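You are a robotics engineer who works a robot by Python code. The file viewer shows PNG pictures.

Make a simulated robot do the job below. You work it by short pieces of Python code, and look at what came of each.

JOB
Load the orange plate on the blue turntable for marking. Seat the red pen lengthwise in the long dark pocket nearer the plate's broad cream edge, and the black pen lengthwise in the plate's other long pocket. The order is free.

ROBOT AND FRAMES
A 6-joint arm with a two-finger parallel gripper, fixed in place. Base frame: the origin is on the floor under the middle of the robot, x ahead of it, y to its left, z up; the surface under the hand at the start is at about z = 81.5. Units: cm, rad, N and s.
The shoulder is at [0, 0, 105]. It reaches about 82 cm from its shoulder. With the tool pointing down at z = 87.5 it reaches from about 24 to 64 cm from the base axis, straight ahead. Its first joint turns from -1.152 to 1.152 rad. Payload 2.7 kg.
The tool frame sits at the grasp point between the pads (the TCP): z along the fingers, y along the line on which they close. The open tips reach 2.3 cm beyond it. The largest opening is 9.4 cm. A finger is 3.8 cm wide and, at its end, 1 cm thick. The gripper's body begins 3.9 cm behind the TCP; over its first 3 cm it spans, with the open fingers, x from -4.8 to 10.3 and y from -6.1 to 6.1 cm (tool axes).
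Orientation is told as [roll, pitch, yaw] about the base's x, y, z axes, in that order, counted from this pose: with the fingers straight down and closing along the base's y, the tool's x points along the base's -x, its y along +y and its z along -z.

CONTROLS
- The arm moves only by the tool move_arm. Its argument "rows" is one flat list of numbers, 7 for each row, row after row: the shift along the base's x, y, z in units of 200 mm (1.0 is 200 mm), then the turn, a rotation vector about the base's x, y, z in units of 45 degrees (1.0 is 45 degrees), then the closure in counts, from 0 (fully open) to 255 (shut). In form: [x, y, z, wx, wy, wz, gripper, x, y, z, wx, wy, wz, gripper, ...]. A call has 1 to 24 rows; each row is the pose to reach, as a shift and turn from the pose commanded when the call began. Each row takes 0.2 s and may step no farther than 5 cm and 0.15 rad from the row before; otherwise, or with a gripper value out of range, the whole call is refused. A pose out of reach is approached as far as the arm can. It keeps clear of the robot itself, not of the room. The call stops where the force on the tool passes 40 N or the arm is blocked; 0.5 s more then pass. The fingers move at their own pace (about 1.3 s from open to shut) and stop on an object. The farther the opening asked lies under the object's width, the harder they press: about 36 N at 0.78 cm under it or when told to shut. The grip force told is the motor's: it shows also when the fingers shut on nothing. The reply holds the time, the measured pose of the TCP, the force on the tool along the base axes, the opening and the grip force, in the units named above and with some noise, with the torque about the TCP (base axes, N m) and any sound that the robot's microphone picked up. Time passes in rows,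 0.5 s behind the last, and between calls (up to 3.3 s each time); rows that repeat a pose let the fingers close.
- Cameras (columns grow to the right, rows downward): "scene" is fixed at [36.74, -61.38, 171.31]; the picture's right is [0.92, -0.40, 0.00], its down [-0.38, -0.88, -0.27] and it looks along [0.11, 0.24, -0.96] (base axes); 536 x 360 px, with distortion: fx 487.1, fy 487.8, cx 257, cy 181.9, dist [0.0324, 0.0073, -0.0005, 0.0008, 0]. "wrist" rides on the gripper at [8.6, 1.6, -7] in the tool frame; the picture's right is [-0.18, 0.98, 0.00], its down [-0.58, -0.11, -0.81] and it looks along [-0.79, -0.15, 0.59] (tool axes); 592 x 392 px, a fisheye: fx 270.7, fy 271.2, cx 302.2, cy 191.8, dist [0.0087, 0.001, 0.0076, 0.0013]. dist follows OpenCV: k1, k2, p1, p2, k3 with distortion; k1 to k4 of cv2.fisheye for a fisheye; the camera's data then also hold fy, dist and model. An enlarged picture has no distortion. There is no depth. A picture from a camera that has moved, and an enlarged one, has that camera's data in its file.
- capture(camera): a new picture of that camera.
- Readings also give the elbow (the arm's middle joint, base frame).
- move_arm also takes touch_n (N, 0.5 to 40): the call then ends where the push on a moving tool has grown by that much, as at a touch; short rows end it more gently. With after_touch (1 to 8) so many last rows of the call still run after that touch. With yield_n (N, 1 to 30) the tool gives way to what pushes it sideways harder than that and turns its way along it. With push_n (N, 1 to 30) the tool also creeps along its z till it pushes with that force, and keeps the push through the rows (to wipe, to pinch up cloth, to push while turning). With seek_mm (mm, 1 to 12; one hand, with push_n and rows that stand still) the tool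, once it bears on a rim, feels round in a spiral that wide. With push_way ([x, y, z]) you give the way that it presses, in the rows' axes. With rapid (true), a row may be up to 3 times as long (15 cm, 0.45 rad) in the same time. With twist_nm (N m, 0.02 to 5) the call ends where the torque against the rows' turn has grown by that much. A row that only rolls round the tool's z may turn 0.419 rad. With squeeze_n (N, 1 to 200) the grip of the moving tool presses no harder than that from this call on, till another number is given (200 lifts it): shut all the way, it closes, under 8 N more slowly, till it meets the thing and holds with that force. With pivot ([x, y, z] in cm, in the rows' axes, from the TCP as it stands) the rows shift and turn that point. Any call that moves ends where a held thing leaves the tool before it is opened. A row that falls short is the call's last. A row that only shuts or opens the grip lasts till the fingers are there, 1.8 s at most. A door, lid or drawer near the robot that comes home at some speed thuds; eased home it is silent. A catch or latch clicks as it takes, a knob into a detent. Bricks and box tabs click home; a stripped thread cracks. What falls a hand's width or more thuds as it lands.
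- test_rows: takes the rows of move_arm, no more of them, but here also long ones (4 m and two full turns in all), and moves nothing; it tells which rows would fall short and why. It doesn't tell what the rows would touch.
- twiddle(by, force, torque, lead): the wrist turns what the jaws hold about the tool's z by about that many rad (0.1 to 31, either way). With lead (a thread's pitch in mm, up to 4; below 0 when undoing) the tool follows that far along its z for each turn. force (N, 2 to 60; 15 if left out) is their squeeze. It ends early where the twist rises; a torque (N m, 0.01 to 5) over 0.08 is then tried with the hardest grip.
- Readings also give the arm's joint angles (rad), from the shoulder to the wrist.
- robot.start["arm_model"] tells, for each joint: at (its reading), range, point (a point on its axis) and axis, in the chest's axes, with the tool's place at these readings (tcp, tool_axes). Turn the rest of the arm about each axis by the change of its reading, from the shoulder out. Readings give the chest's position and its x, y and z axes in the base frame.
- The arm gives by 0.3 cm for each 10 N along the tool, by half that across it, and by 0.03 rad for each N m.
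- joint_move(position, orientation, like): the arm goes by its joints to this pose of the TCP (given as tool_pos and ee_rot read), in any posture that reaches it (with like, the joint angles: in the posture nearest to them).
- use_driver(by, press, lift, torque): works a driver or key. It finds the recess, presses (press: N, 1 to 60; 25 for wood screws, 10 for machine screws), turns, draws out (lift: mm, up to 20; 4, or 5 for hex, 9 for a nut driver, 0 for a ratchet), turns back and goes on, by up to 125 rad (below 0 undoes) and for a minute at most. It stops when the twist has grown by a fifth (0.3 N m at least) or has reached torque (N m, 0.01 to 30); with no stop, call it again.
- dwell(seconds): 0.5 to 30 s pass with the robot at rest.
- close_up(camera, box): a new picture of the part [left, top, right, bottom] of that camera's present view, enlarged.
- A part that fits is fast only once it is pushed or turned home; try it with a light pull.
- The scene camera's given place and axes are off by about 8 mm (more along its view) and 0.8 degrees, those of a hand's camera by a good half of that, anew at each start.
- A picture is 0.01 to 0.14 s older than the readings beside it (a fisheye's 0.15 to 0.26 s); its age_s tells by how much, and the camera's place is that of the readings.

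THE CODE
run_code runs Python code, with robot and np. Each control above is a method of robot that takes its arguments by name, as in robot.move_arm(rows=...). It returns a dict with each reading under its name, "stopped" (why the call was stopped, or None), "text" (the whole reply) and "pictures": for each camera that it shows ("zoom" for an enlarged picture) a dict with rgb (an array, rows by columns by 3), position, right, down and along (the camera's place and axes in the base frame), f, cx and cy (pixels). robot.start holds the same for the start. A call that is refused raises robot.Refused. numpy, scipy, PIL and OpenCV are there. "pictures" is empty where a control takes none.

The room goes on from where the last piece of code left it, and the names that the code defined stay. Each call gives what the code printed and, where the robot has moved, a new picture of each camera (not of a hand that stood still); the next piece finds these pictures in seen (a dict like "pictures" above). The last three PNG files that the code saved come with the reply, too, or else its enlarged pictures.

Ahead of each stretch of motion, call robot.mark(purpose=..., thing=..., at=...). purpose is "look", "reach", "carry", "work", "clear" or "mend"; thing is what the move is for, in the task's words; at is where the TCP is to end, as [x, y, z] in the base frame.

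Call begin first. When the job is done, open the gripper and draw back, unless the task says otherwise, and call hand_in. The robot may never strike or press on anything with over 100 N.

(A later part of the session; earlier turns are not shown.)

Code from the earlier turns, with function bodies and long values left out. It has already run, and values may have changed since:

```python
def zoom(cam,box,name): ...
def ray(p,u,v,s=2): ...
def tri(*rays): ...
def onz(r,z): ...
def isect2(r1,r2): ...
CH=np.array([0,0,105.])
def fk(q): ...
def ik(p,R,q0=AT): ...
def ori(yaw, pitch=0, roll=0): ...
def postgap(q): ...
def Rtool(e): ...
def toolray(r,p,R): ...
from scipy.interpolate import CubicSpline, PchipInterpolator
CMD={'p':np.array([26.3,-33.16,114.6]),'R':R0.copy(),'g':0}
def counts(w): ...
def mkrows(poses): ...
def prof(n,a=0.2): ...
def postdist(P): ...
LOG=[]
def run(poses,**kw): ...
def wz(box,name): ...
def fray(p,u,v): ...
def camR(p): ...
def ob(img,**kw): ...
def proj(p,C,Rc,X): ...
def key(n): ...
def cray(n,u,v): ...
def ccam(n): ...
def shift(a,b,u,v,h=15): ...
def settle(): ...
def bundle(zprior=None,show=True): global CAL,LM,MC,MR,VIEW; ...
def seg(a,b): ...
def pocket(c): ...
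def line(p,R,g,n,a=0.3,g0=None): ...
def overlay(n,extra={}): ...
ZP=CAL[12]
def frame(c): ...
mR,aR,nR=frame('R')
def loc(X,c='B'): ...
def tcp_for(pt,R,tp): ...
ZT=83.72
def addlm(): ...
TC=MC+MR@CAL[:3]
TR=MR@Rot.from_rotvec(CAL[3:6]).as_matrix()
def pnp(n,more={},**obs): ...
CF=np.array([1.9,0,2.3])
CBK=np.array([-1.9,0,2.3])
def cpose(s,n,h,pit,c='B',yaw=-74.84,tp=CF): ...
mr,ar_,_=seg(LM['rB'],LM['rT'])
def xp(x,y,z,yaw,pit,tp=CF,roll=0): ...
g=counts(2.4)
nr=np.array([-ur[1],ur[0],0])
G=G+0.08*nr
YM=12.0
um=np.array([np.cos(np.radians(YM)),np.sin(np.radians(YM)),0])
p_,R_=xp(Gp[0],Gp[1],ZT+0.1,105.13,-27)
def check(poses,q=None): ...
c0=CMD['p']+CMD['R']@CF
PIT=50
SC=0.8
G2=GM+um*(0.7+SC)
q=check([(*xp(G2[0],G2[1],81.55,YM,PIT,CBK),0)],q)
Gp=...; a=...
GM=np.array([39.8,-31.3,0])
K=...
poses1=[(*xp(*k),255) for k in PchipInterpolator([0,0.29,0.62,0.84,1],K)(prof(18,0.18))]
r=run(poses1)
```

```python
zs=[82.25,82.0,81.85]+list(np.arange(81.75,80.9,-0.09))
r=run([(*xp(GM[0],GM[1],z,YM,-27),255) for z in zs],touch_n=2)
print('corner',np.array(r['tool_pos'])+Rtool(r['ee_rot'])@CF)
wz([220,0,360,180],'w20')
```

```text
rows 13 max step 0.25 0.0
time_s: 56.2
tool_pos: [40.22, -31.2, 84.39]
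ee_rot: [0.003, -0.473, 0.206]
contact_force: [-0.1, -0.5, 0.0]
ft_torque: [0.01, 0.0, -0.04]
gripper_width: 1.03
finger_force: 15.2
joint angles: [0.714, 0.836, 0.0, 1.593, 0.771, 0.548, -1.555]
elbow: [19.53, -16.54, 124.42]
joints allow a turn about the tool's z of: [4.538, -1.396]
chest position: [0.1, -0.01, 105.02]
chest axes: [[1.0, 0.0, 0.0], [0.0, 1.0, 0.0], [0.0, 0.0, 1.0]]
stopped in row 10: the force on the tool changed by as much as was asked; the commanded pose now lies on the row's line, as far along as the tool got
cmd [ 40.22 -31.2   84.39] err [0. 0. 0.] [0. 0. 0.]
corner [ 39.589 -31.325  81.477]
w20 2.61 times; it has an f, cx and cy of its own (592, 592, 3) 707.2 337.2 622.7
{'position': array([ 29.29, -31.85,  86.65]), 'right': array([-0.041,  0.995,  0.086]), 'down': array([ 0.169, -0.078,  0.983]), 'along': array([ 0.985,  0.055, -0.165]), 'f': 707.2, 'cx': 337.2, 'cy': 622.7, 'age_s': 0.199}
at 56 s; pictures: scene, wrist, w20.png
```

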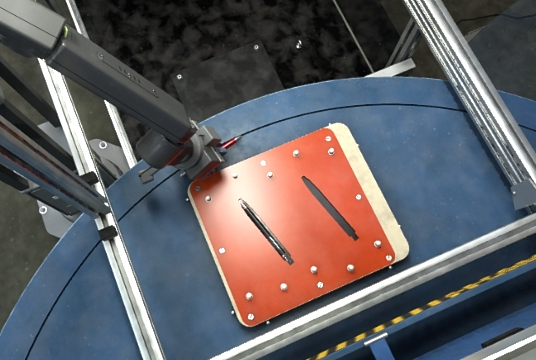

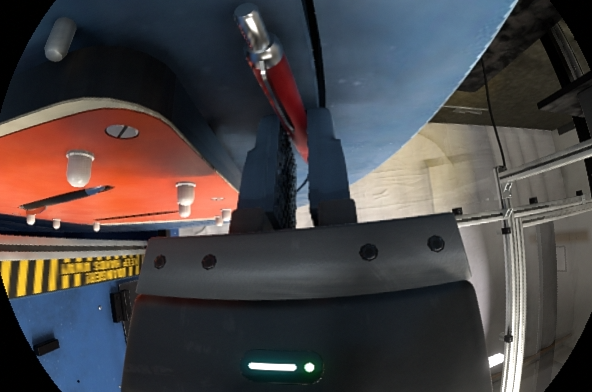

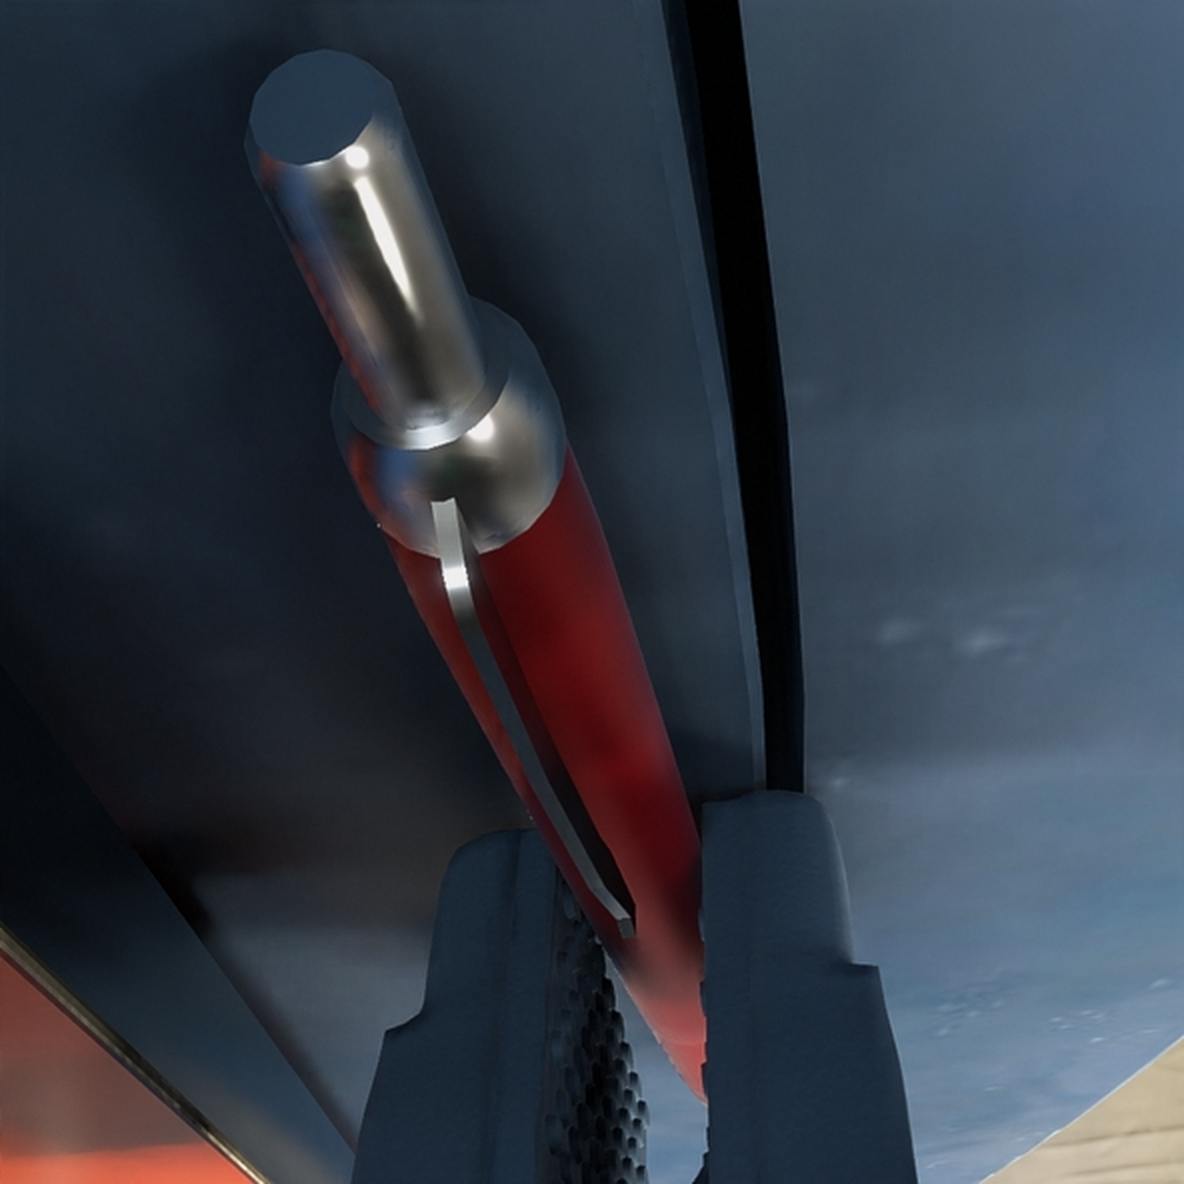

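```python
ZM=81.39
CMD['p'],CMD['R']=xp(GM[0],GM[1],ZM,YM,-27)
PIT=53;SC=0.4;G2=GM+um*(0.7+SC);g=counts(2.4)
TM=np.array([0,0,2.3])
a0=1.9*np.cos(np.radians(27));a1=0.7+SC-1.9*np.cos(np.radians(PIT))
poses=[(CMD['p'],CMD['R'],g)]
for s in prof(14,0.2):
    pit=-27+(PIT+27)*s;c=GM+um*(a0+(a1-a0)*s)
    z=ZM+0.45*min(1,0.4+s*10)+1.9*np.sqrt(np.sin(np.radians(pit))**2+0.12*np.exp(-(pit/18)**2))
    poses.append((*xp(c[0],c[1],z,YM,pit,TM),g))
check(poses[2::2]);t=robot.test_rows(rows=mkrows(poses))['text'];print(t)
if 'every row' in t:
    robot.mark(purpose='reach',thing='red pen',at=[float(x) for x in xp(G2[0],G2[1],ZM,YM,PIT,CBK)[0]])
    r=run(poses)
    wz([170,0,430,250],'w21');overlay('w21')
    zoom('scene',[165,105,295,195],'s21')
```

```text
[ 40.5 -31.1  84.7] [ 0.67  0.83  0.    1.58  0.58  0.56 -1.35] 0.0 reach 47.4 gap 13.3 cam [ 29.8 -31.8  88. ]
[ 40.7 -31.1  84.8] [ 0.59  0.86  0.    1.53  0.17  0.66 -0.93] 0.0 reach 49.8 gap 16.3 cam [ 31.  -31.5  90.4]
[ 41.  -31.   84.8] [ 0.53  0.93  0.    1.42 -0.09  0.87 -0.68] 0.0 reach 52.7 gap 18.5 cam [ 32.9 -31.1  92.6]
[ 41.2 -31.   84.7] [ 0.48  1.03  0.    1.27 -0.24  1.13 -0.55] 0.0 reach 55.8 gap 20.3 cam [ 35.3 -30.6  94.2]
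[ 41.4 -31.   84.8] [ 0.44  1.16  0.    1.08 -0.35  1.41 -0.5 ] 0.0 reach 58.9 gap 21.7 cam [ 38.  -30.1  95.4]
[ 41.5 -30.9  84.8] [ 0.41  1.31  0.    0.86 -0.45  1.69 -0.5 ] 0.0 reach 61.6 gap 22.7 cam [ 40.6 -29.5  95.9]
[ 41.6 -30.9  84.7] [ 0.4   1.38  0.    0.76 -0.49  1.79 -0.52] 0.0 reach 62.5 gap 22.9 cam [ 41.6 -29.3  95.8]
rows 15 max step 0.27 0.125
every row is in reach
rows 15 max step 0.27 0.125
time_s: 59.7
tool_pos: [41.51, -30.88, 84.86]
ee_rot: [0.005, 0.925, 0.207]
contact_force: [-0.5, 0.6, 0.4]
ft_torque: [0.01, 0.02, -0.04]
gripper_width: 2.4
finger_force: 0.0
joint angles: [0.405, 1.377, 0.0, 0.77, -0.485, 1.796, -0.517]
elbow: [29.62, -12.71, 108.21]
joints allow a turn about the tool's z of: [3.491, -2.443]
chest position: [0.1, -0.01, 105.02]
chest axes: [[1.0, 0.0, 0.0], [0.0, 1.0, 0.0], [0.0, 0.0, 1.0]]
cmd [ 41.554 -30.927  84.742] err [-0.044  0.047  0.118] [ 0.169  0.034 -0.369]
w21 1.72 times; it has an f, cx and cy of its own (592, 592, 3) 466.1 301.9 459.3
{'position': array([ 41.51, -29.29,  95.8 ]), 'right': array([-0.089,  0.986, -0.144]), 'down': array([0.996, 0.093, 0.02 ]), 'along': array([ 0.033, -0.142, -0.989]), 'f': 466.1, 'cx': 301.9, 'cy': 459.3, 'age_s': 0.207}
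S1 247 412; 
s21 3.98 times; it has an f, cx and cy of its own (357, 536, 3) 1938.2 375.2 305.1
at 60 s; pictures: scene, wrist, w21.png, s21.png
```

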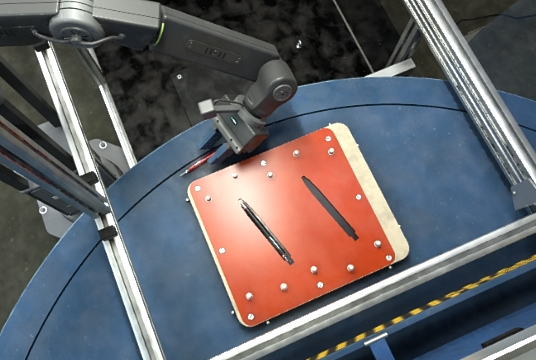

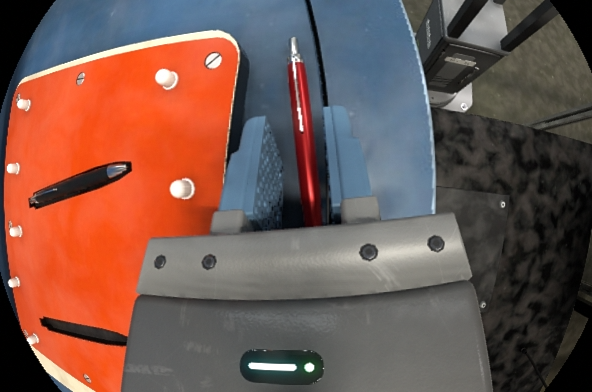

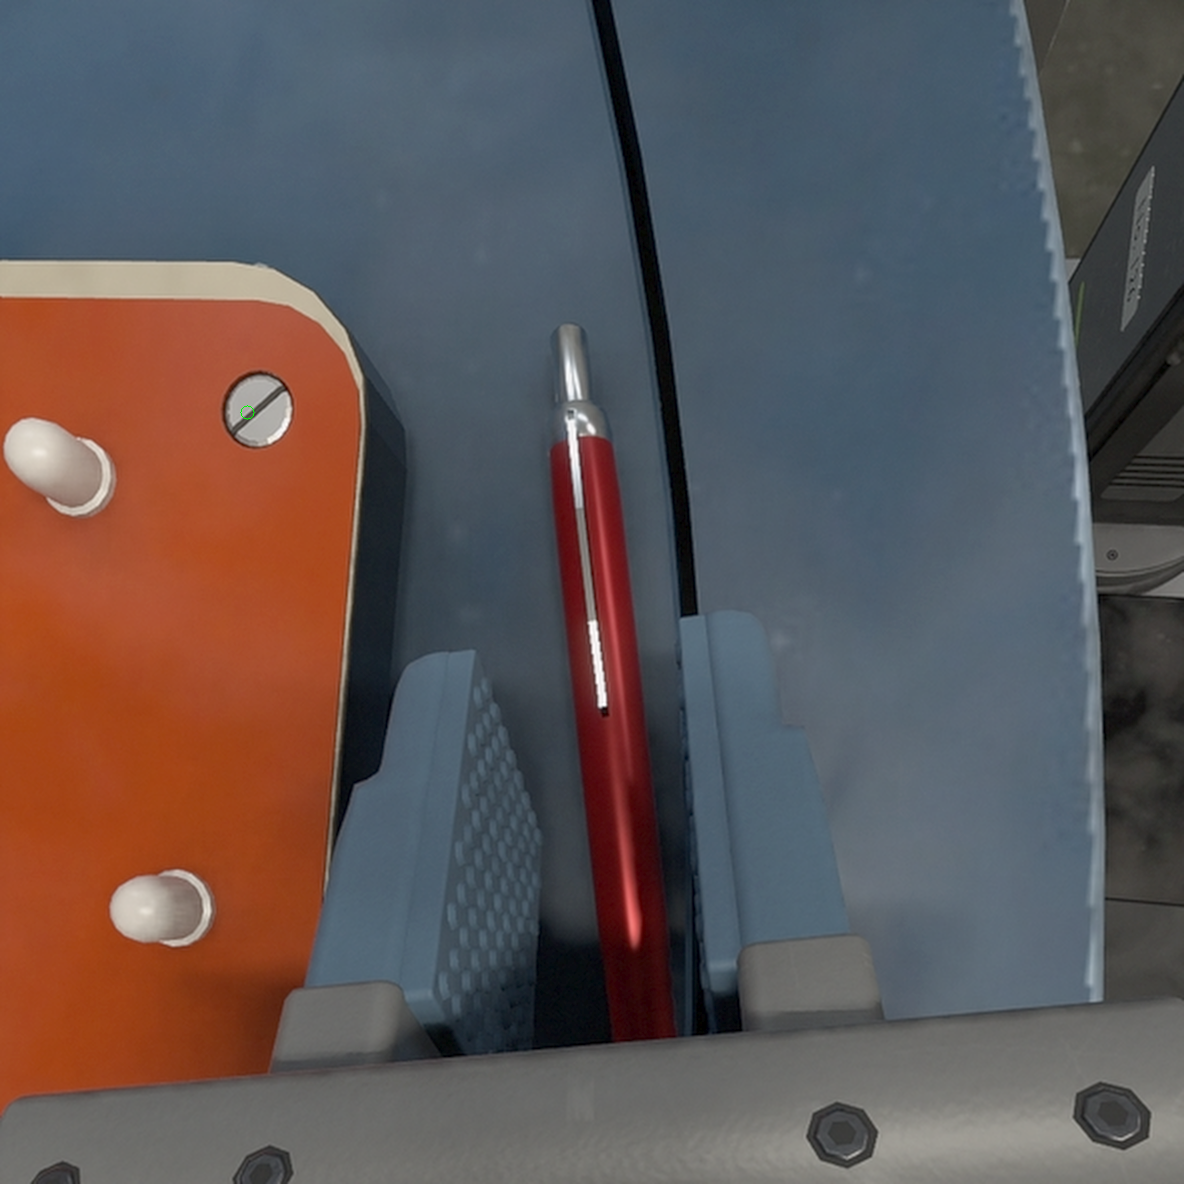

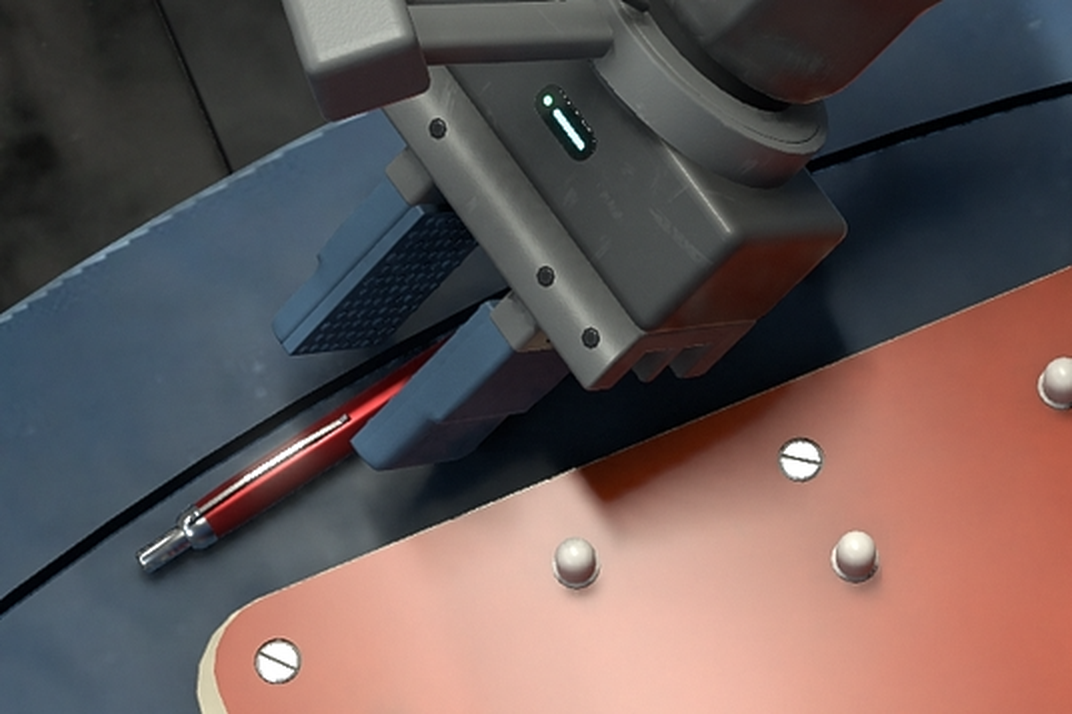

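```python
C,Rc=ccam('w21');Rt=Rc@TR.T;pt=C-Rt@TC;cb=pt+Rt@CBK;print(cb)
zc=cb[2]-0.47+0.55
ys=[]
for uv in [(568,325),(582,450),(602,640),(644,1036)]:
    X=onz(cray('w21',*uv),zc);ys.append((X-cb)@Rt[:,1]);print((X-cb)@um,ys[-1])
nm=np.array([-um[1],um[0],0]);dy=float(np.clip((ys[2]+ys[3])/2,-0.3,0.3));G2=G2+dy*nm
robot.mark(purpose='reach',thing='red pen',at=[float(x) for x in xp(G2[0],G2[1],ZM,YM,PIT,CBK)[0]])
r=run([(*xp(G2[0],G2[1],ZM+h,YM,PIT,CBK),g) for h in [0.33,0.22]+list(np.arange(0.14,-0.4,-0.08))],touch_n=2)
print('corner',np.array(r['tool_pos'])+Rtool(r['ee_rot'])@CBK)
```

```text
[ 40.805 -31.021  81.818]
-7.895767218546591 0.005900046831172012
-5.9567757892885975 0.007285339593877347
-3.008408537696853 -0.010398187865401691
3.1573035837641443 -0.04247930915138589
rows 9 max step 0.12 0
time_s: 61.9
tool_pos: [41.49, -30.98, 84.44]
ee_rot: [0.003, 0.923, 0.207]
contact_force: [-0.6, -0.3, 0.5]
ft_torque: [-0.01, 0.04, -0.02]
gripper_width: 2.4
finger_force: 0.1
joint angles: [0.405, 1.389, 0.0, 0.757, -0.485, 1.792, -0.515]
elbow: [29.44, -12.48, 107.83]
joints allow a turn about the tool's z of: [3.491, -2.443]
chest position: [0.1, -0.01, 105.02]
chest axes: [[1.0, 0.0, 0.0], [0.0, 1.0, 0.0], [0.0, 0.0, 1.0]]
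stopped in row 8: the force on the tool changed by as much as was asked; the commanded pose now lies on the row's line, as far along as the tool got
cmd [ 41.49 -30.98  84.44] err [0. 0. 0.] [0. 0. 0.]
corner [ 40.816 -31.115  81.537]
at 62 s; pictures: scene, wrist
```

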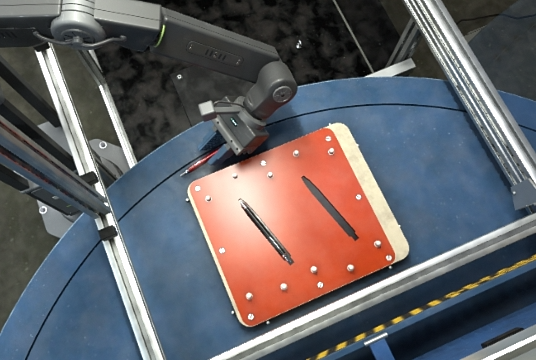

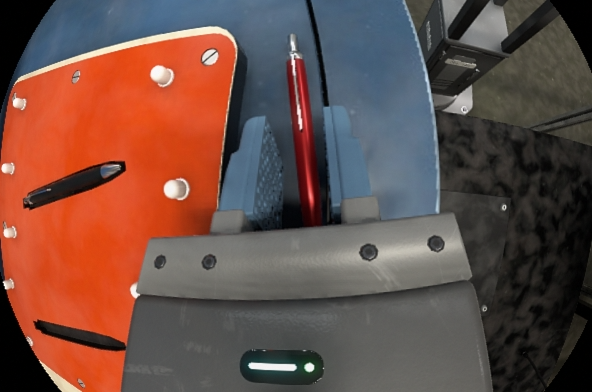

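```python
CMD['p'],CMD['R']=xp(G2[0],G2[1],ZM-0.05,YM,PIT,CBK)
a=xp(G2[0],G2[1],ZM-0.03,YM,PIT,CBK)
r=run([(*a,g),(*a,255)],squeeze_n=6)
wz([210,10,390,235],'w22')
Gp=mR+0.7*aR
if r['gripper_width']>0.9:
    robot.mark(purpose='carry',thing='red pen',at=[float(x) for x in xp(Gp[0],Gp[1],ZT,105.13,PIT,CBK)[0]])
    r=run([(*xp(G2[0],G2[1],ZM+h,YM,PIT,CBK),255) for h in (0.3,1.0,1.8,2.3)])
    wz([210,10,390,235],'w23')
    zoom('scene',[165,105,295,195],'s23')
```

```text
rows 2 max step 0.02 0
time_s: 63.3
tool_pos: [41.49, -30.99, 84.44]
ee_rot: [0.003, 0.923, 0.207]
contact_force: [-0.3, 0.8, 0.3]
ft_torque: [-0.04, -0.04, 0.01]
gripper_width: 1.03
finger_force: 8.4
joint angles: [0.405, 1.389, 0.0, 0.757, -0.485, 1.792, -0.515]
elbow: [29.44, -12.48, 107.83]
joints allow a turn about the tool's z of: [3.491, -2.443]
chest position: [0.1, -0.01, 105.02]
chest axes: [[1.0, 0.0, 0.0], [0.0, 1.0, 0.0], [0.0, 0.0, 1.0]]
cmd [ 41.56  -30.953  84.262] err [-0.07  -0.037  0.178] [ 0.125 -0.092 -0.277]
w22 2.20 times; it has an f, cx and cy of its own (592, 592, 3) 596.6 302.4 492.2
{'position': array([ 41.6 , -29.35,  95.43]), 'right': array([-0.091,  0.985, -0.146]), 'down': array([0.995, 0.095, 0.021]), 'along': array([ 0.035, -0.143, -0.989]), 'f': 596.6, 'cx': 302.4, 'cy': 492.2, 'age_s': 0.189}
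rows 4 max step 0.8 0
time_s: 64.6
tool_pos: [41.45, -31.05, 86.79]
ee_rot: [0.003, 0.923, 0.207]
contact_force: [-0.4, 0.1, -0.7]
ft_torque: [0.03, -0.01, 0.0]
gripper_width: 1.03
finger_force: 8.6
joint angles: [0.407, 1.33, 0.0, 0.801, -0.489, 1.806, -0.525]
elbow: [29.08, -12.47, 109.94]
joints allow a turn about the tool's z of: [3.491, -2.443]
chest position: [0.1, -0.01, 105.02]
chest axes: [[1.0, 0.0, 0.0], [0.0, 1.0, 0.0], [0.0, 0.0, 1.0]]
cmd [ 41.56  -30.953  86.592] err [-0.11  -0.097  0.198] [ 0.125 -0.092 -0.277]
w23 2.20 times; it has an f, cx and cy of its own (592, 592, 3) 596.6 302.4 492.2
{'position': array([ 41.56, -29.47,  97.84]), 'right': array([-0.09 ,  0.985, -0.145]), 'down': array([0.995, 0.094, 0.021]), 'along': array([ 0.034, -0.142, -0.989]), 'f': 596.6, 'cx': 302.4, 'cy': 492.2, 'age_s': 0.185}
s23 3.98 times; it has an f, cx and cy of its own (357, 536, 3) 1938.2 375.2 305.1
at 65 s; pictures: scene, wrist, w22.png, w23.png, s23.png
```

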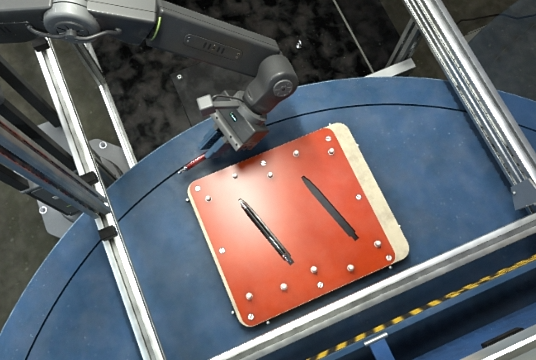

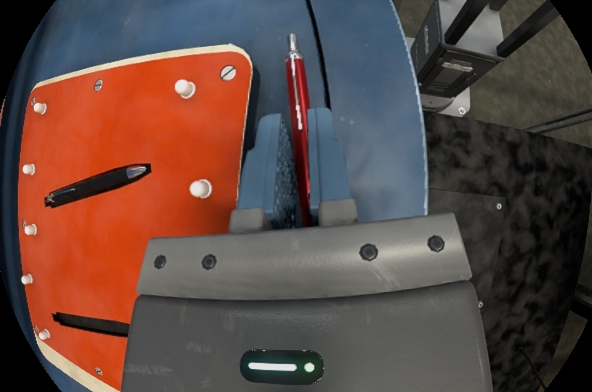

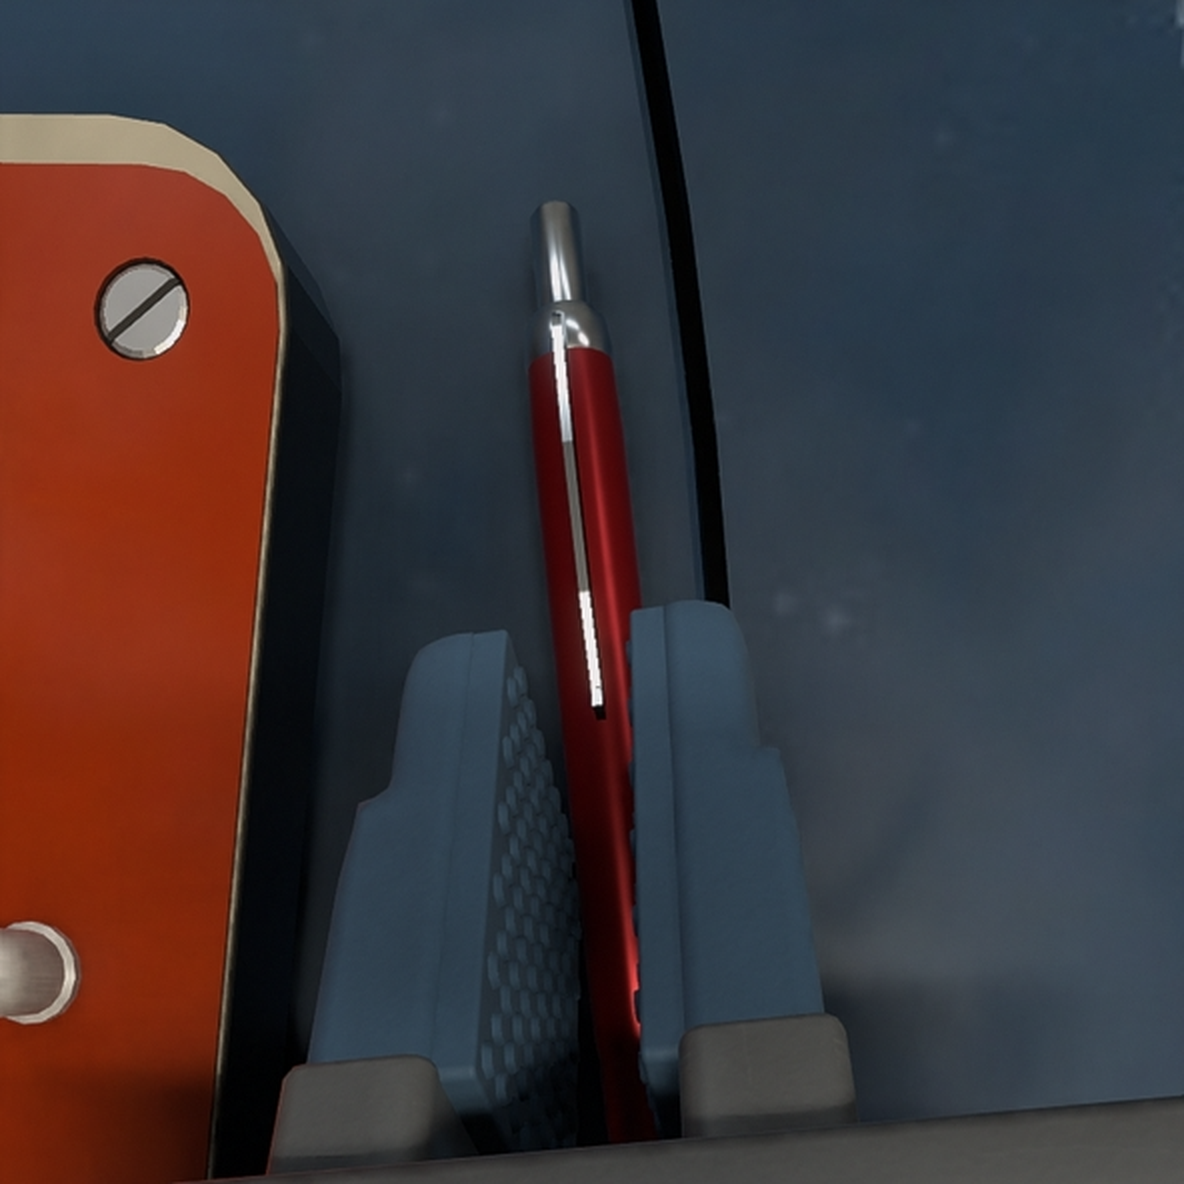

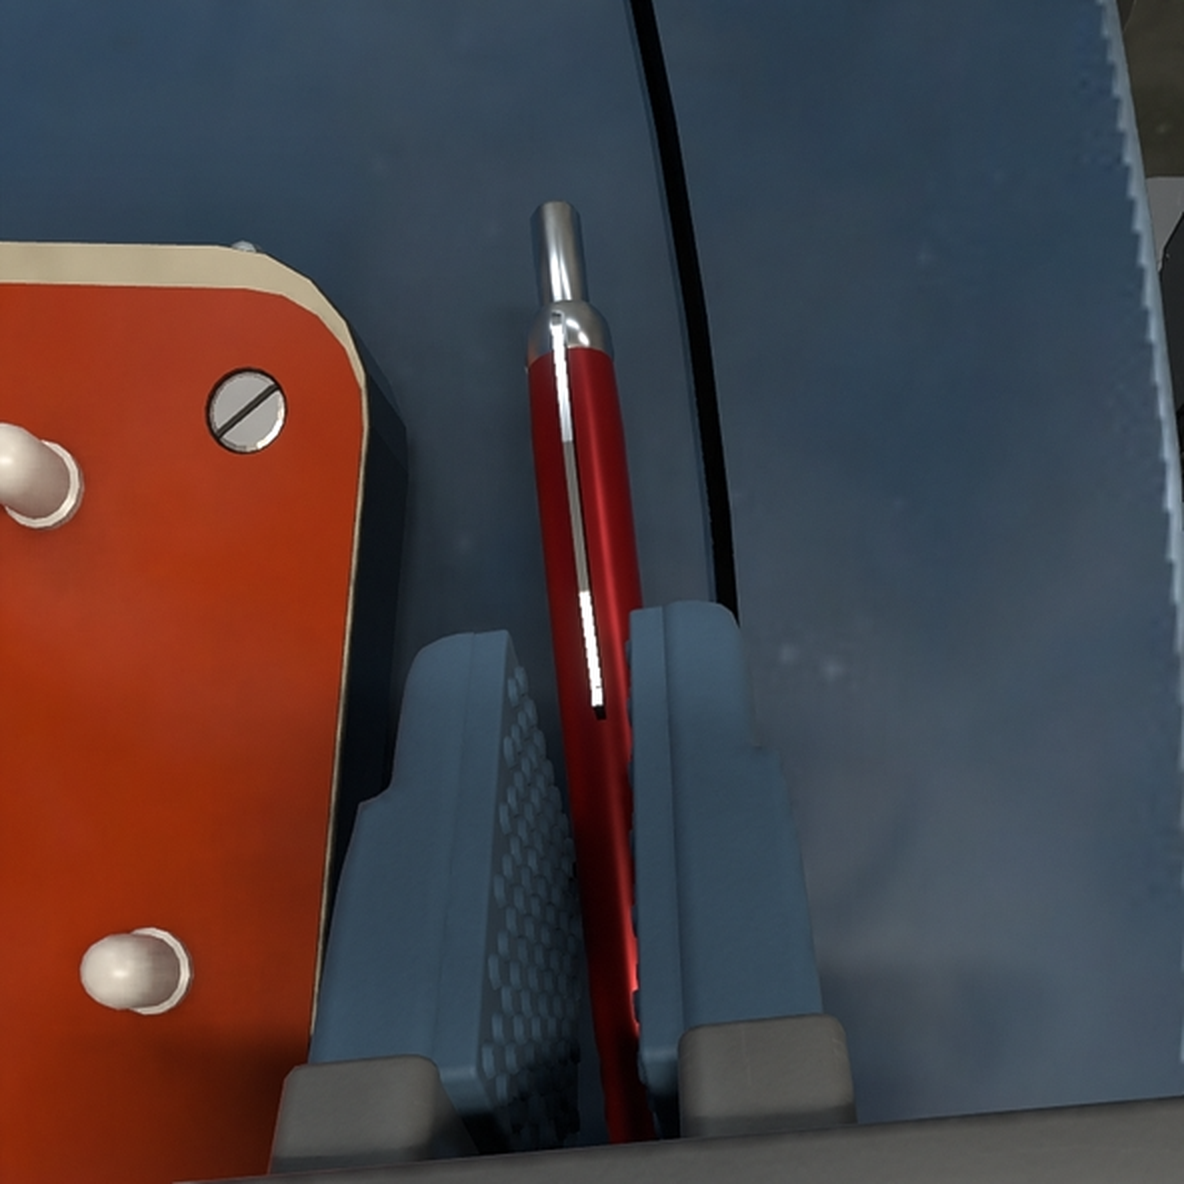

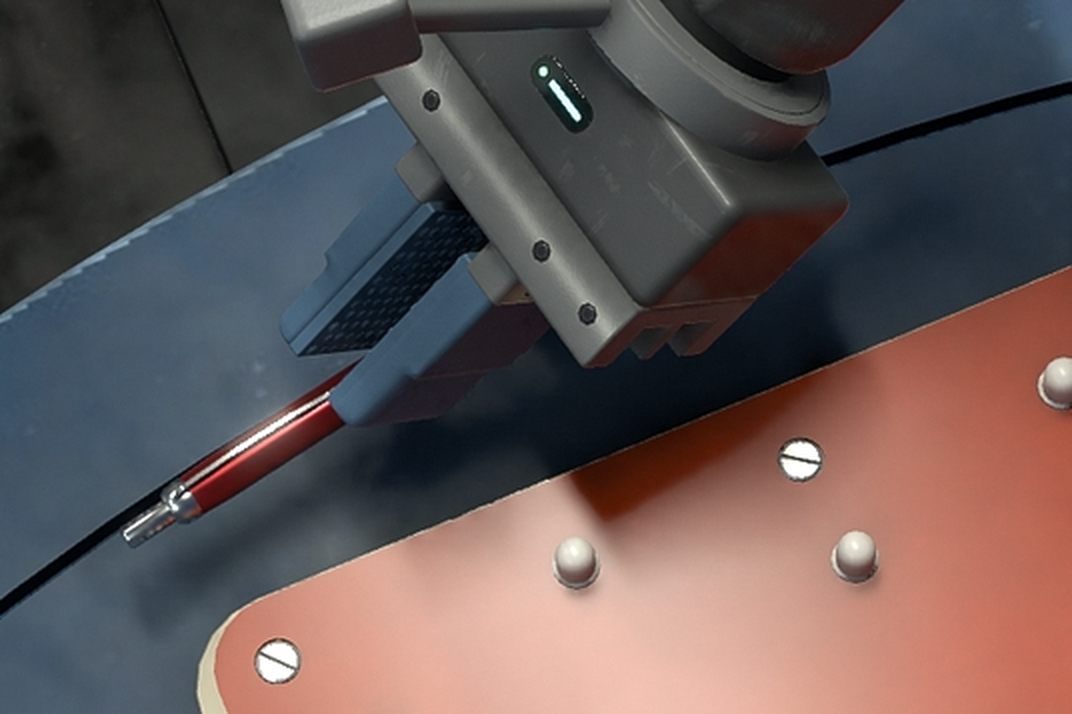

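```python
def uvec(y): return np.array([np.cos(np.radians(y)),np.sin(np.radians(y)),0])
LW=19.5*np.sin(np.radians(PIT))-1.9*np.cos(np.radians(PIT))
Wa=G2+LW*um;Wb=Gp+LW*aR;YP=105.13
sp=PchipInterpolator([0,0.1,0.22,0.75,0.92,1],np.array([[0,ZM+2.3],[0.03,ZT+1.8],[0.17,ZT+2.8],[0.8,ZT+2.7],[0.97,ZT+1.8],[1,ZT+0.9]]))
poses=[]
for s,z in sp(prof(18,0.15)):
    y=YM+(YP-YM)*s;c=Wa+(Wb-Wa)*s-LW*uvec(y);poses.append((*xp(c[0],c[1],z,y,PIT,CBK),255))
    print(np.round(c[:2],1),round(z-ZT,1),'button',np.round((c-7.9*uvec(y))[:2],1),end=' | ')
print();check(poses[1::3]);t=robot.test_rows(rows=mkrows(poses+[(*xp(Gp[0],Gp[1],ZT,YP,PIT,CBK),255)]))['text'];print(t)
if 'every row' in t:
    r=run(poses);settle()
    wz([210,10,390,235],'w24');overlay('w24')
    wz([130,0,480,260],'w24b');overlay('w24b')
    zoom('scene',[290,175,390,255],'s24')
```

```text
[ 40.9 -31.1] 0.2 button [ 33.2 -32.8] | [ 40.9 -31.4] 1.0 button [ 33.2 -33.1] | [ 41.  -32.1] 1.9 button [ 33.4 -34.2] | [ 41.3 -34.3] 2.6 button [ 34.  -37.3] | [ 41.9 -36.7] 2.8 button [ 35.1 -40.6] | [ 42.7 -38.7] 2.8 button [ 36.4 -43.5] | [ 43.7 -40.7] 2.8 button [ 38.1 -46.3] | [ 44.9 -42.5] 2.8 button [ 40.1 -48.8] | [ 46.2 -44.2] 2.8 button [ 42.2 -51. ] | [ 47.7 -45.5] 2.8 button [ 44.6 -52.8] | [ 49.1 -46.7] 2.7 button [ 47.  -54.3] | [ 50.6 -47.6] 2.7 button [ 49.4 -55.4] | [ 52.1 -48.3] 2.7 button [ 51.8 -56.2] | [ 53.6 -48.8] 2.5 button [ 54.3 -56.6] | [ 55. -49.] 2.0 button [ 56.4 -56.8] | [ 55.6 -49.1] 1.5 button [ 57.5 -56.8] | [ 55.9 -49.1] 1.1 button [ 57.9 -56.8] | [ 55.9 -49.1] 0.9 button [ 58.  -56.7] | 
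[ 41.6 -31.2  87.6] [ 0.4   1.31  0.    0.81 -0.5   1.81 -0.54] 0.0 reach 62.2 gap 22.9 cam [ 41.6 -29.6  98.7]
[ 42.5 -36.3  89.4] [ 0.44  1.28  0.    0.85 -0.71  1.64 -0.77] 0.0 reach 62.1 gap 21.8 cam [ 42.  -34.8 100.5]
[ 45.3 -42.   89.4] [ 0.48  1.28  0.    0.85 -0.93  1.37 -1.01] 0.0 reach 62.4 gap 20.4 cam [ 44.3 -40.7 100.5]
[ 49.3 -46.   89.4] [ 0.52  1.3   0.    0.84 -1.09  1.07 -1.21] 0.0 reach 62.7 gap 19.0 cam [ 47.9 -45.3 100.4]
[ 53.6 -48.1  89.1] [ 0.55  1.32  0.    0.81 -1.19  0.77 -1.39] 0.0 reach 63.0 gap 17.8 cam [ 52.  -47.9 100.1]
[ 55.7 -48.5  87.7] [ 0.57  1.36  0.    0.77 -1.22  0.61 -1.48] 0.0 reach 63.3 gap 17.2 cam [ 54.1 -48.5  98.8]
rows 19 max step 2.37 0.137
every row is in reach
rows 18 max step 2.37 0.137
time_s: 68.5
tool_pos: [55.79, -48.56, 87.76]
ee_rot: [0.005, 0.926, 1.836]
contact_force: [-0.1, 0.1, -0.5]
ft_torque: [-0.02, 0.0, 0.05]
gripper_width: 1.03
finger_force: 8.6
joint angles: [0.567, 1.363, 0.0, 0.768, -1.223, 0.614, -1.487]
elbow: [26.98, -16.97, 108.97]
joints allow a turn about the tool's z of: [4.363, -1.396]
chest position: [0.1, -0.01, 105.02]
chest axes: [[1.0, 0.0, 0.0], [0.0, 1.0, 0.0], [0.0, 0.0, 1.0]]
cmd [ 55.755 -48.454  87.522] err [ 0.035 -0.106  0.238] [-0.099  0.152 -0.164]
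{'time_s': 69.0, 'tool_pos': [55.78, -48.56, 87.74], 'ee_rot': [0.003, 0.926, 1.832], 'contact_force': [-0.2, 0.2, 0.1], 'gripper_width': 1.03, 'finger_force': 8.3}
w24 2.20 times; it has an f, cx and cy of its own (592, 592, 3) 596.6 302.4 492.2
{'position': array([ 53.99, -48.65,  98.67]), 'right': array([-0.979, -0.146, -0.145]), 'down': array([-0.151,  0.988,  0.021]), 'along': array([ 0.14 ,  0.042, -0.989]), 'f': 596.6, 'cx': 302.4, 'cy': 492.2, 'age_s': 0.184}
RH0 623 343; RH1 511 365; RS0 588 251; RS1 520 264; S4 210 746; rT 1103 437; RV0 715 1130; RV1 597 1141; 
w24b 1.17 times; it has an f, cx and cy of its own (592, 592, 3) 317.6 289.3 411.0
{'position': array([ 53.99, -48.65,  98.67]), 'right': array([-0.979, -0.146, -0.145]), 'down': array([-0.151,  0.988,  0.021]), 'along': array([ 0.14 ,  0.042, -0.989]), 'f': 317.6, 'cx': 289.3, 'cy': 411.0, 'age_s': 0.184}
BH0 1149 563; BH1 1072 575; BS0 1127 506; BS1 1080 514; RH0 588 481; RH1 529 493; RS0 570 432; RS1 534 439; RT0 634 1048; RT1 611 1049; S3 307 1168; S4 369 695; S5 439 212; S6 1004 256; rB 849 1168; rT 844 531; BU1 1142 1134; BV1 1123 1035; RU0 641 990; RU1 591 994; RV0 637 900; RV1 575 906; 
s24 4.48 times; it has an f, cx and cy of its own (357, 536, 3) 2180.0 -102.5 30.8
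at 69 s; pictures: scene, wrist, w24.png, w24b.png, s24.png
```

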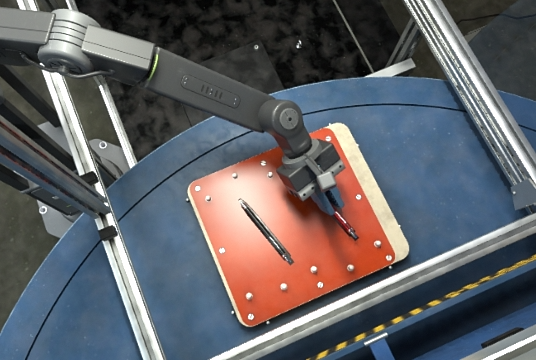

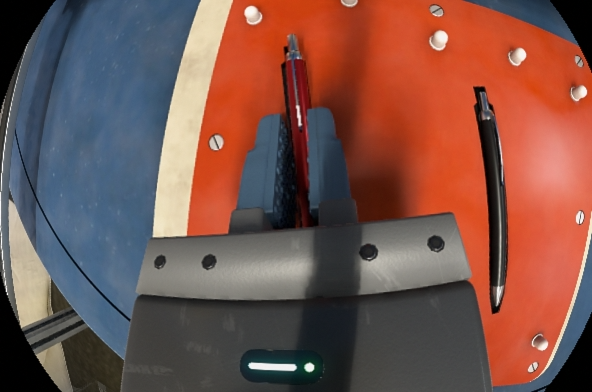

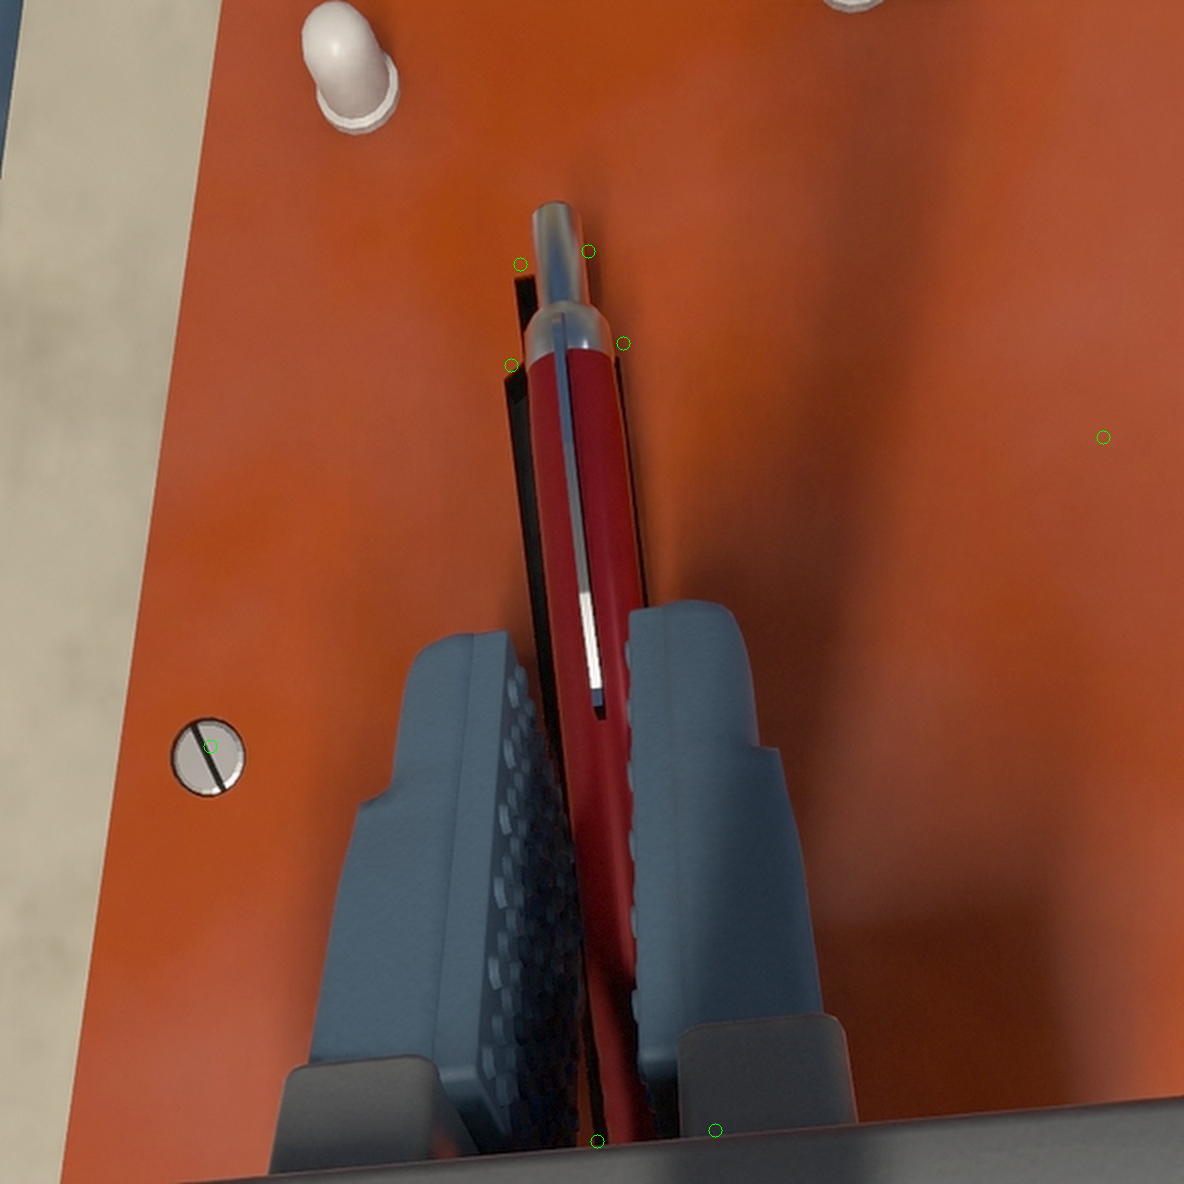

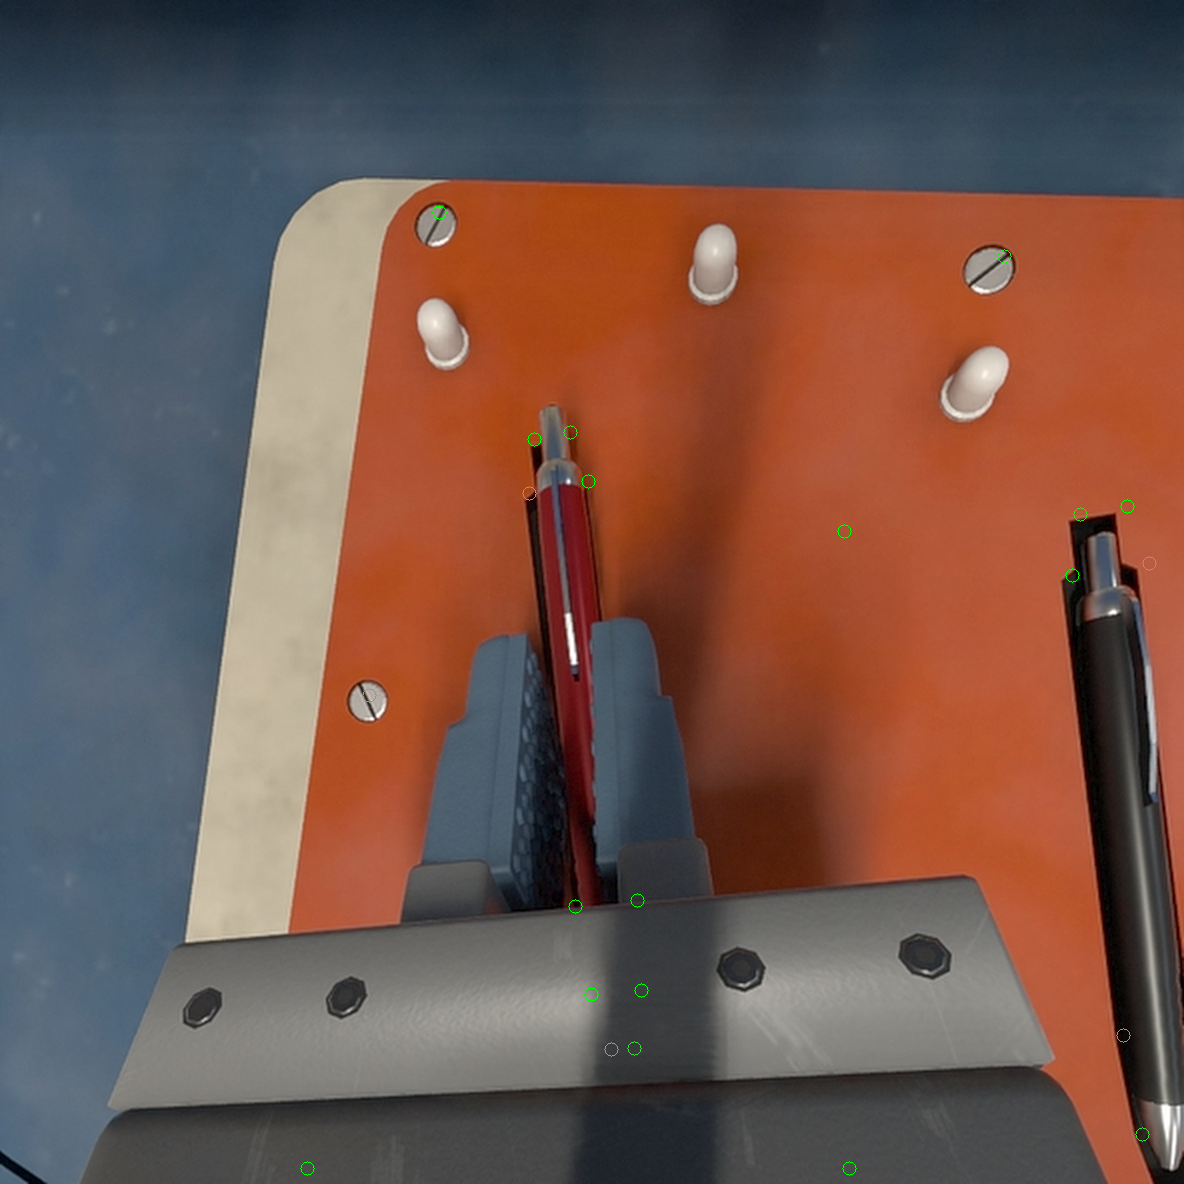

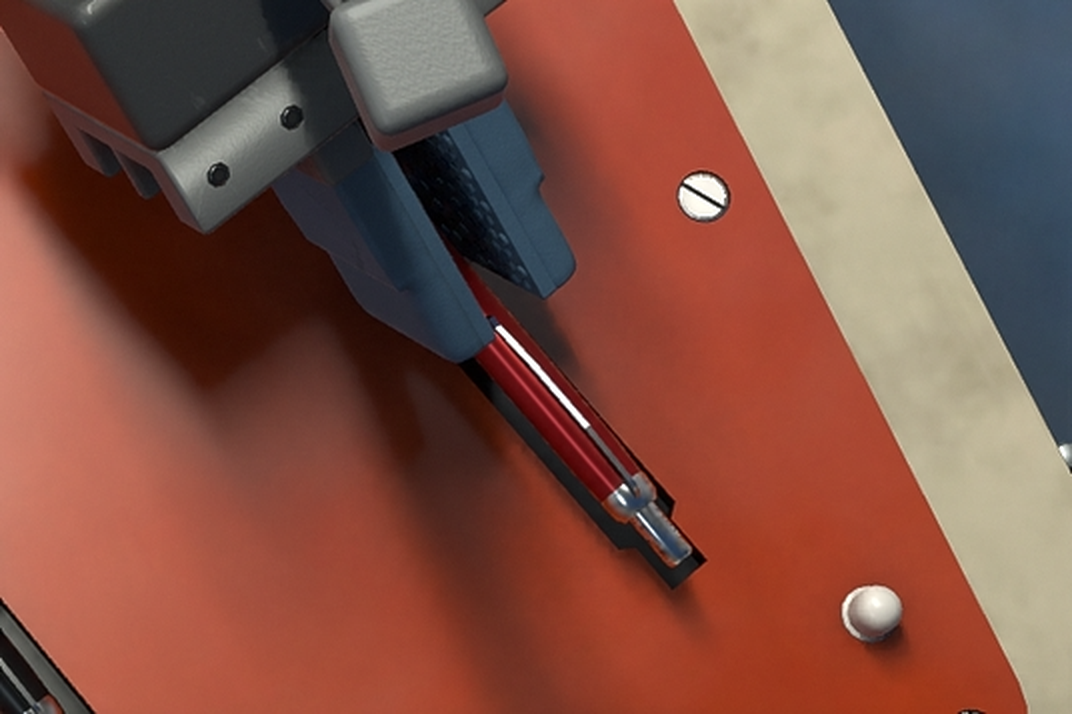

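```python
pt,Rt=pnp('w24',more={'w24b':dict(S5=(436,225),S6=(989,269),BS0=(1116,513),BS1=(1069,521),BH0=(1138,569),BH1=(1061,582))},RS1=(514,278),RH1=(504,379),RH0=(619,357),S4=(208,757))
cb=pt+Rt@CBK;print('corner',loc(cb,'R'),'front',loc(pt+Rt@CF,'R'))
for a,b in [((552,205),(683,557)),((571,366),(627,491)),((600,712),(493,320))]:
    X,e=tri(cray('w24',*a),cray('s24',*b));print(loc(X,'R'),e)
for uv in [(552,205),(571,366),(595,600)]: print(loc(onz(cray('w24',*uv),cb[2]+0.53),'R'))
for k,uv in dict(RS0=(674,589),RS1=(707,561),S4=(704,196)).items(): print(k,onz(cray('s24',*uv),LM[k][2])-LM[k])
```

```text
res [-0.1  1.4  1.2  0.6 -3.5  0.8 -0.2 -1.6  0.8 -1.6  4.1 -1.2 -0.6  0.3  0.3 -0.  -0.6  0.3  0.5 -1.1] corr [ 0.047 -0.037 -0.159  0.003  0.002  0.002]
tool [ 55.518 -48.663  87.737] read [ 55.78 -48.56  87.74] rpy [  0.445  53.126 105.104]
corner [0.554 0.303 1.172] front [-1.727  0.304  4.212]
[-7.199  0.374  1.863] [0.0, 0.0]
[-5.512  0.302  1.529] [0.03, 0.03]
[-1.268  0.233  2.144] [0.04, 0.04]
[-7.305  0.354  1.702]
[-5.408  0.354  1.702]
[-2.656  0.312  1.702]
RS0 [-0.008 -0.026  0.   ]
RS1 [-0.011 -0.022  0.   ]
S4 [0.01  0.006 0.   ]
at 69 s; pictures: none, as the robot has not moved
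```

```python
Gq=Gp-0.31*nR+0.15*aR;YQ=YP+0.2
robot.mark(purpose='carry',thing='red pen',at=[float(x) for x in xp(Gq[0],Gq[1],ZT,YQ,PIT,CBK)[0]])
hs=[0.78,0.58,0.38,0.2,0.08,0.0,-0.08,-0.16,-0.24,-0.32,-0.40,-0.48];fs=[0.3,0.7,1]+[1]*9
poses=[(*xp(*(Gp+(Gq-Gp)*f)[:2],ZT+h,YP+(YQ-YP)*f,PIT,CBK),255) for h,f in zip(hs,fs)]
t=robot.test_rows(rows=mkrows(poses))['text'];print(t)
if 'every row' in t:
    r=run(poses,touch_n=2)
    wz([210,10,390,235],'w25');overlay('w25')
    wz([130,0,480,260],'w25b');overlay('w25b')
    zoom('scene',[290,175,390,255],'s25')
```

```text
rows 12 max step 0.24 0.001
every row is in reach
rows 12 max step 0.24 0.001
time_s: 71.7
tool_pos: [55.91, -48.25, 86.69]
ee_rot: [0.004, 0.926, 1.84]
contact_force: [0.1, 0.2, 0.7]
ft_torque: [0.0, 0.0, 0.0]
gripper_width: 1.03
finger_force: 8.0
joint angles: [0.564, 1.386, 0.0, 0.754, -1.236, 0.607, -1.473]
elbow: [26.97, -17.16, 107.92]
joints allow a turn about the tool's z of: [4.363, -1.396]
chest position: [0.1, -0.01, 105.02]
chest axes: [[1.0, 0.0, 0.0], [0.0, 1.0, 0.0], [0.0, 0.0, 1.0]]
stopped in row 11: the force on the tool changed by as much as was asked; the commanded pose now lies on the row's line, as far along as the tool got
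cmd [ 55.91 -48.25  86.69] err [0. 0. 0.] [0. 0. 0.]
w25 2.20 times; it has an f, cx and cy of its own (592, 592, 3) 596.6 302.4 492.2
{'position': array([ 54.32, -48.26,  97.76]), 'right': array([-0.978, -0.152, -0.147]), 'down': array([-0.157,  0.987,  0.023]), 'along': array([ 0.141,  0.046, -0.989]), 'f': 596.6, 'cx': 302.4, 'cy': 492.2, 'age_s': 0.208}
RH0 651 269; RH1 532 293; RS0 614 170; RS1 542 185; S4 209 700; rT 1170 366; RV0 744 1110; RV1 618 1122; 
w25b 1.17 times; it has an f, cx and cy of its own (592, 592, 3) 317.6 289.3 411.0
{'position': array([ 54.32, -48.26,  97.76]), 'right': array([-0.978, -0.152, -0.147]), 'down': array([-0.157,  0.987,  0.023]), 'along': array([ 0.141,  0.046, -0.989]), 'f': 317.6, 'cx': 289.3, 'cy': 411.0, 'age_s': 0.208}
BH1 1125 541; BS1 1135 475; RH0 604 442; RH1 540 454; RS0 584 389; RS1 545 396; RT0 648 1048; RT1 624 1048; S3 300 1171; S4 368 671; S5 446 153; S6 1055 197; rB 879 1177; rT 880 493; BV1 1176 1037; RU0 657 986; RU1 603 989; RV0 653 889; RV1 586 895; 
s25 4.48 times; it has an f, cx and cy of its own (357, 536, 3) 2180.0 -102.5 30.8
at 72 s; pictures: scene, wrist, w25.png, w25b.png, s25.png
```

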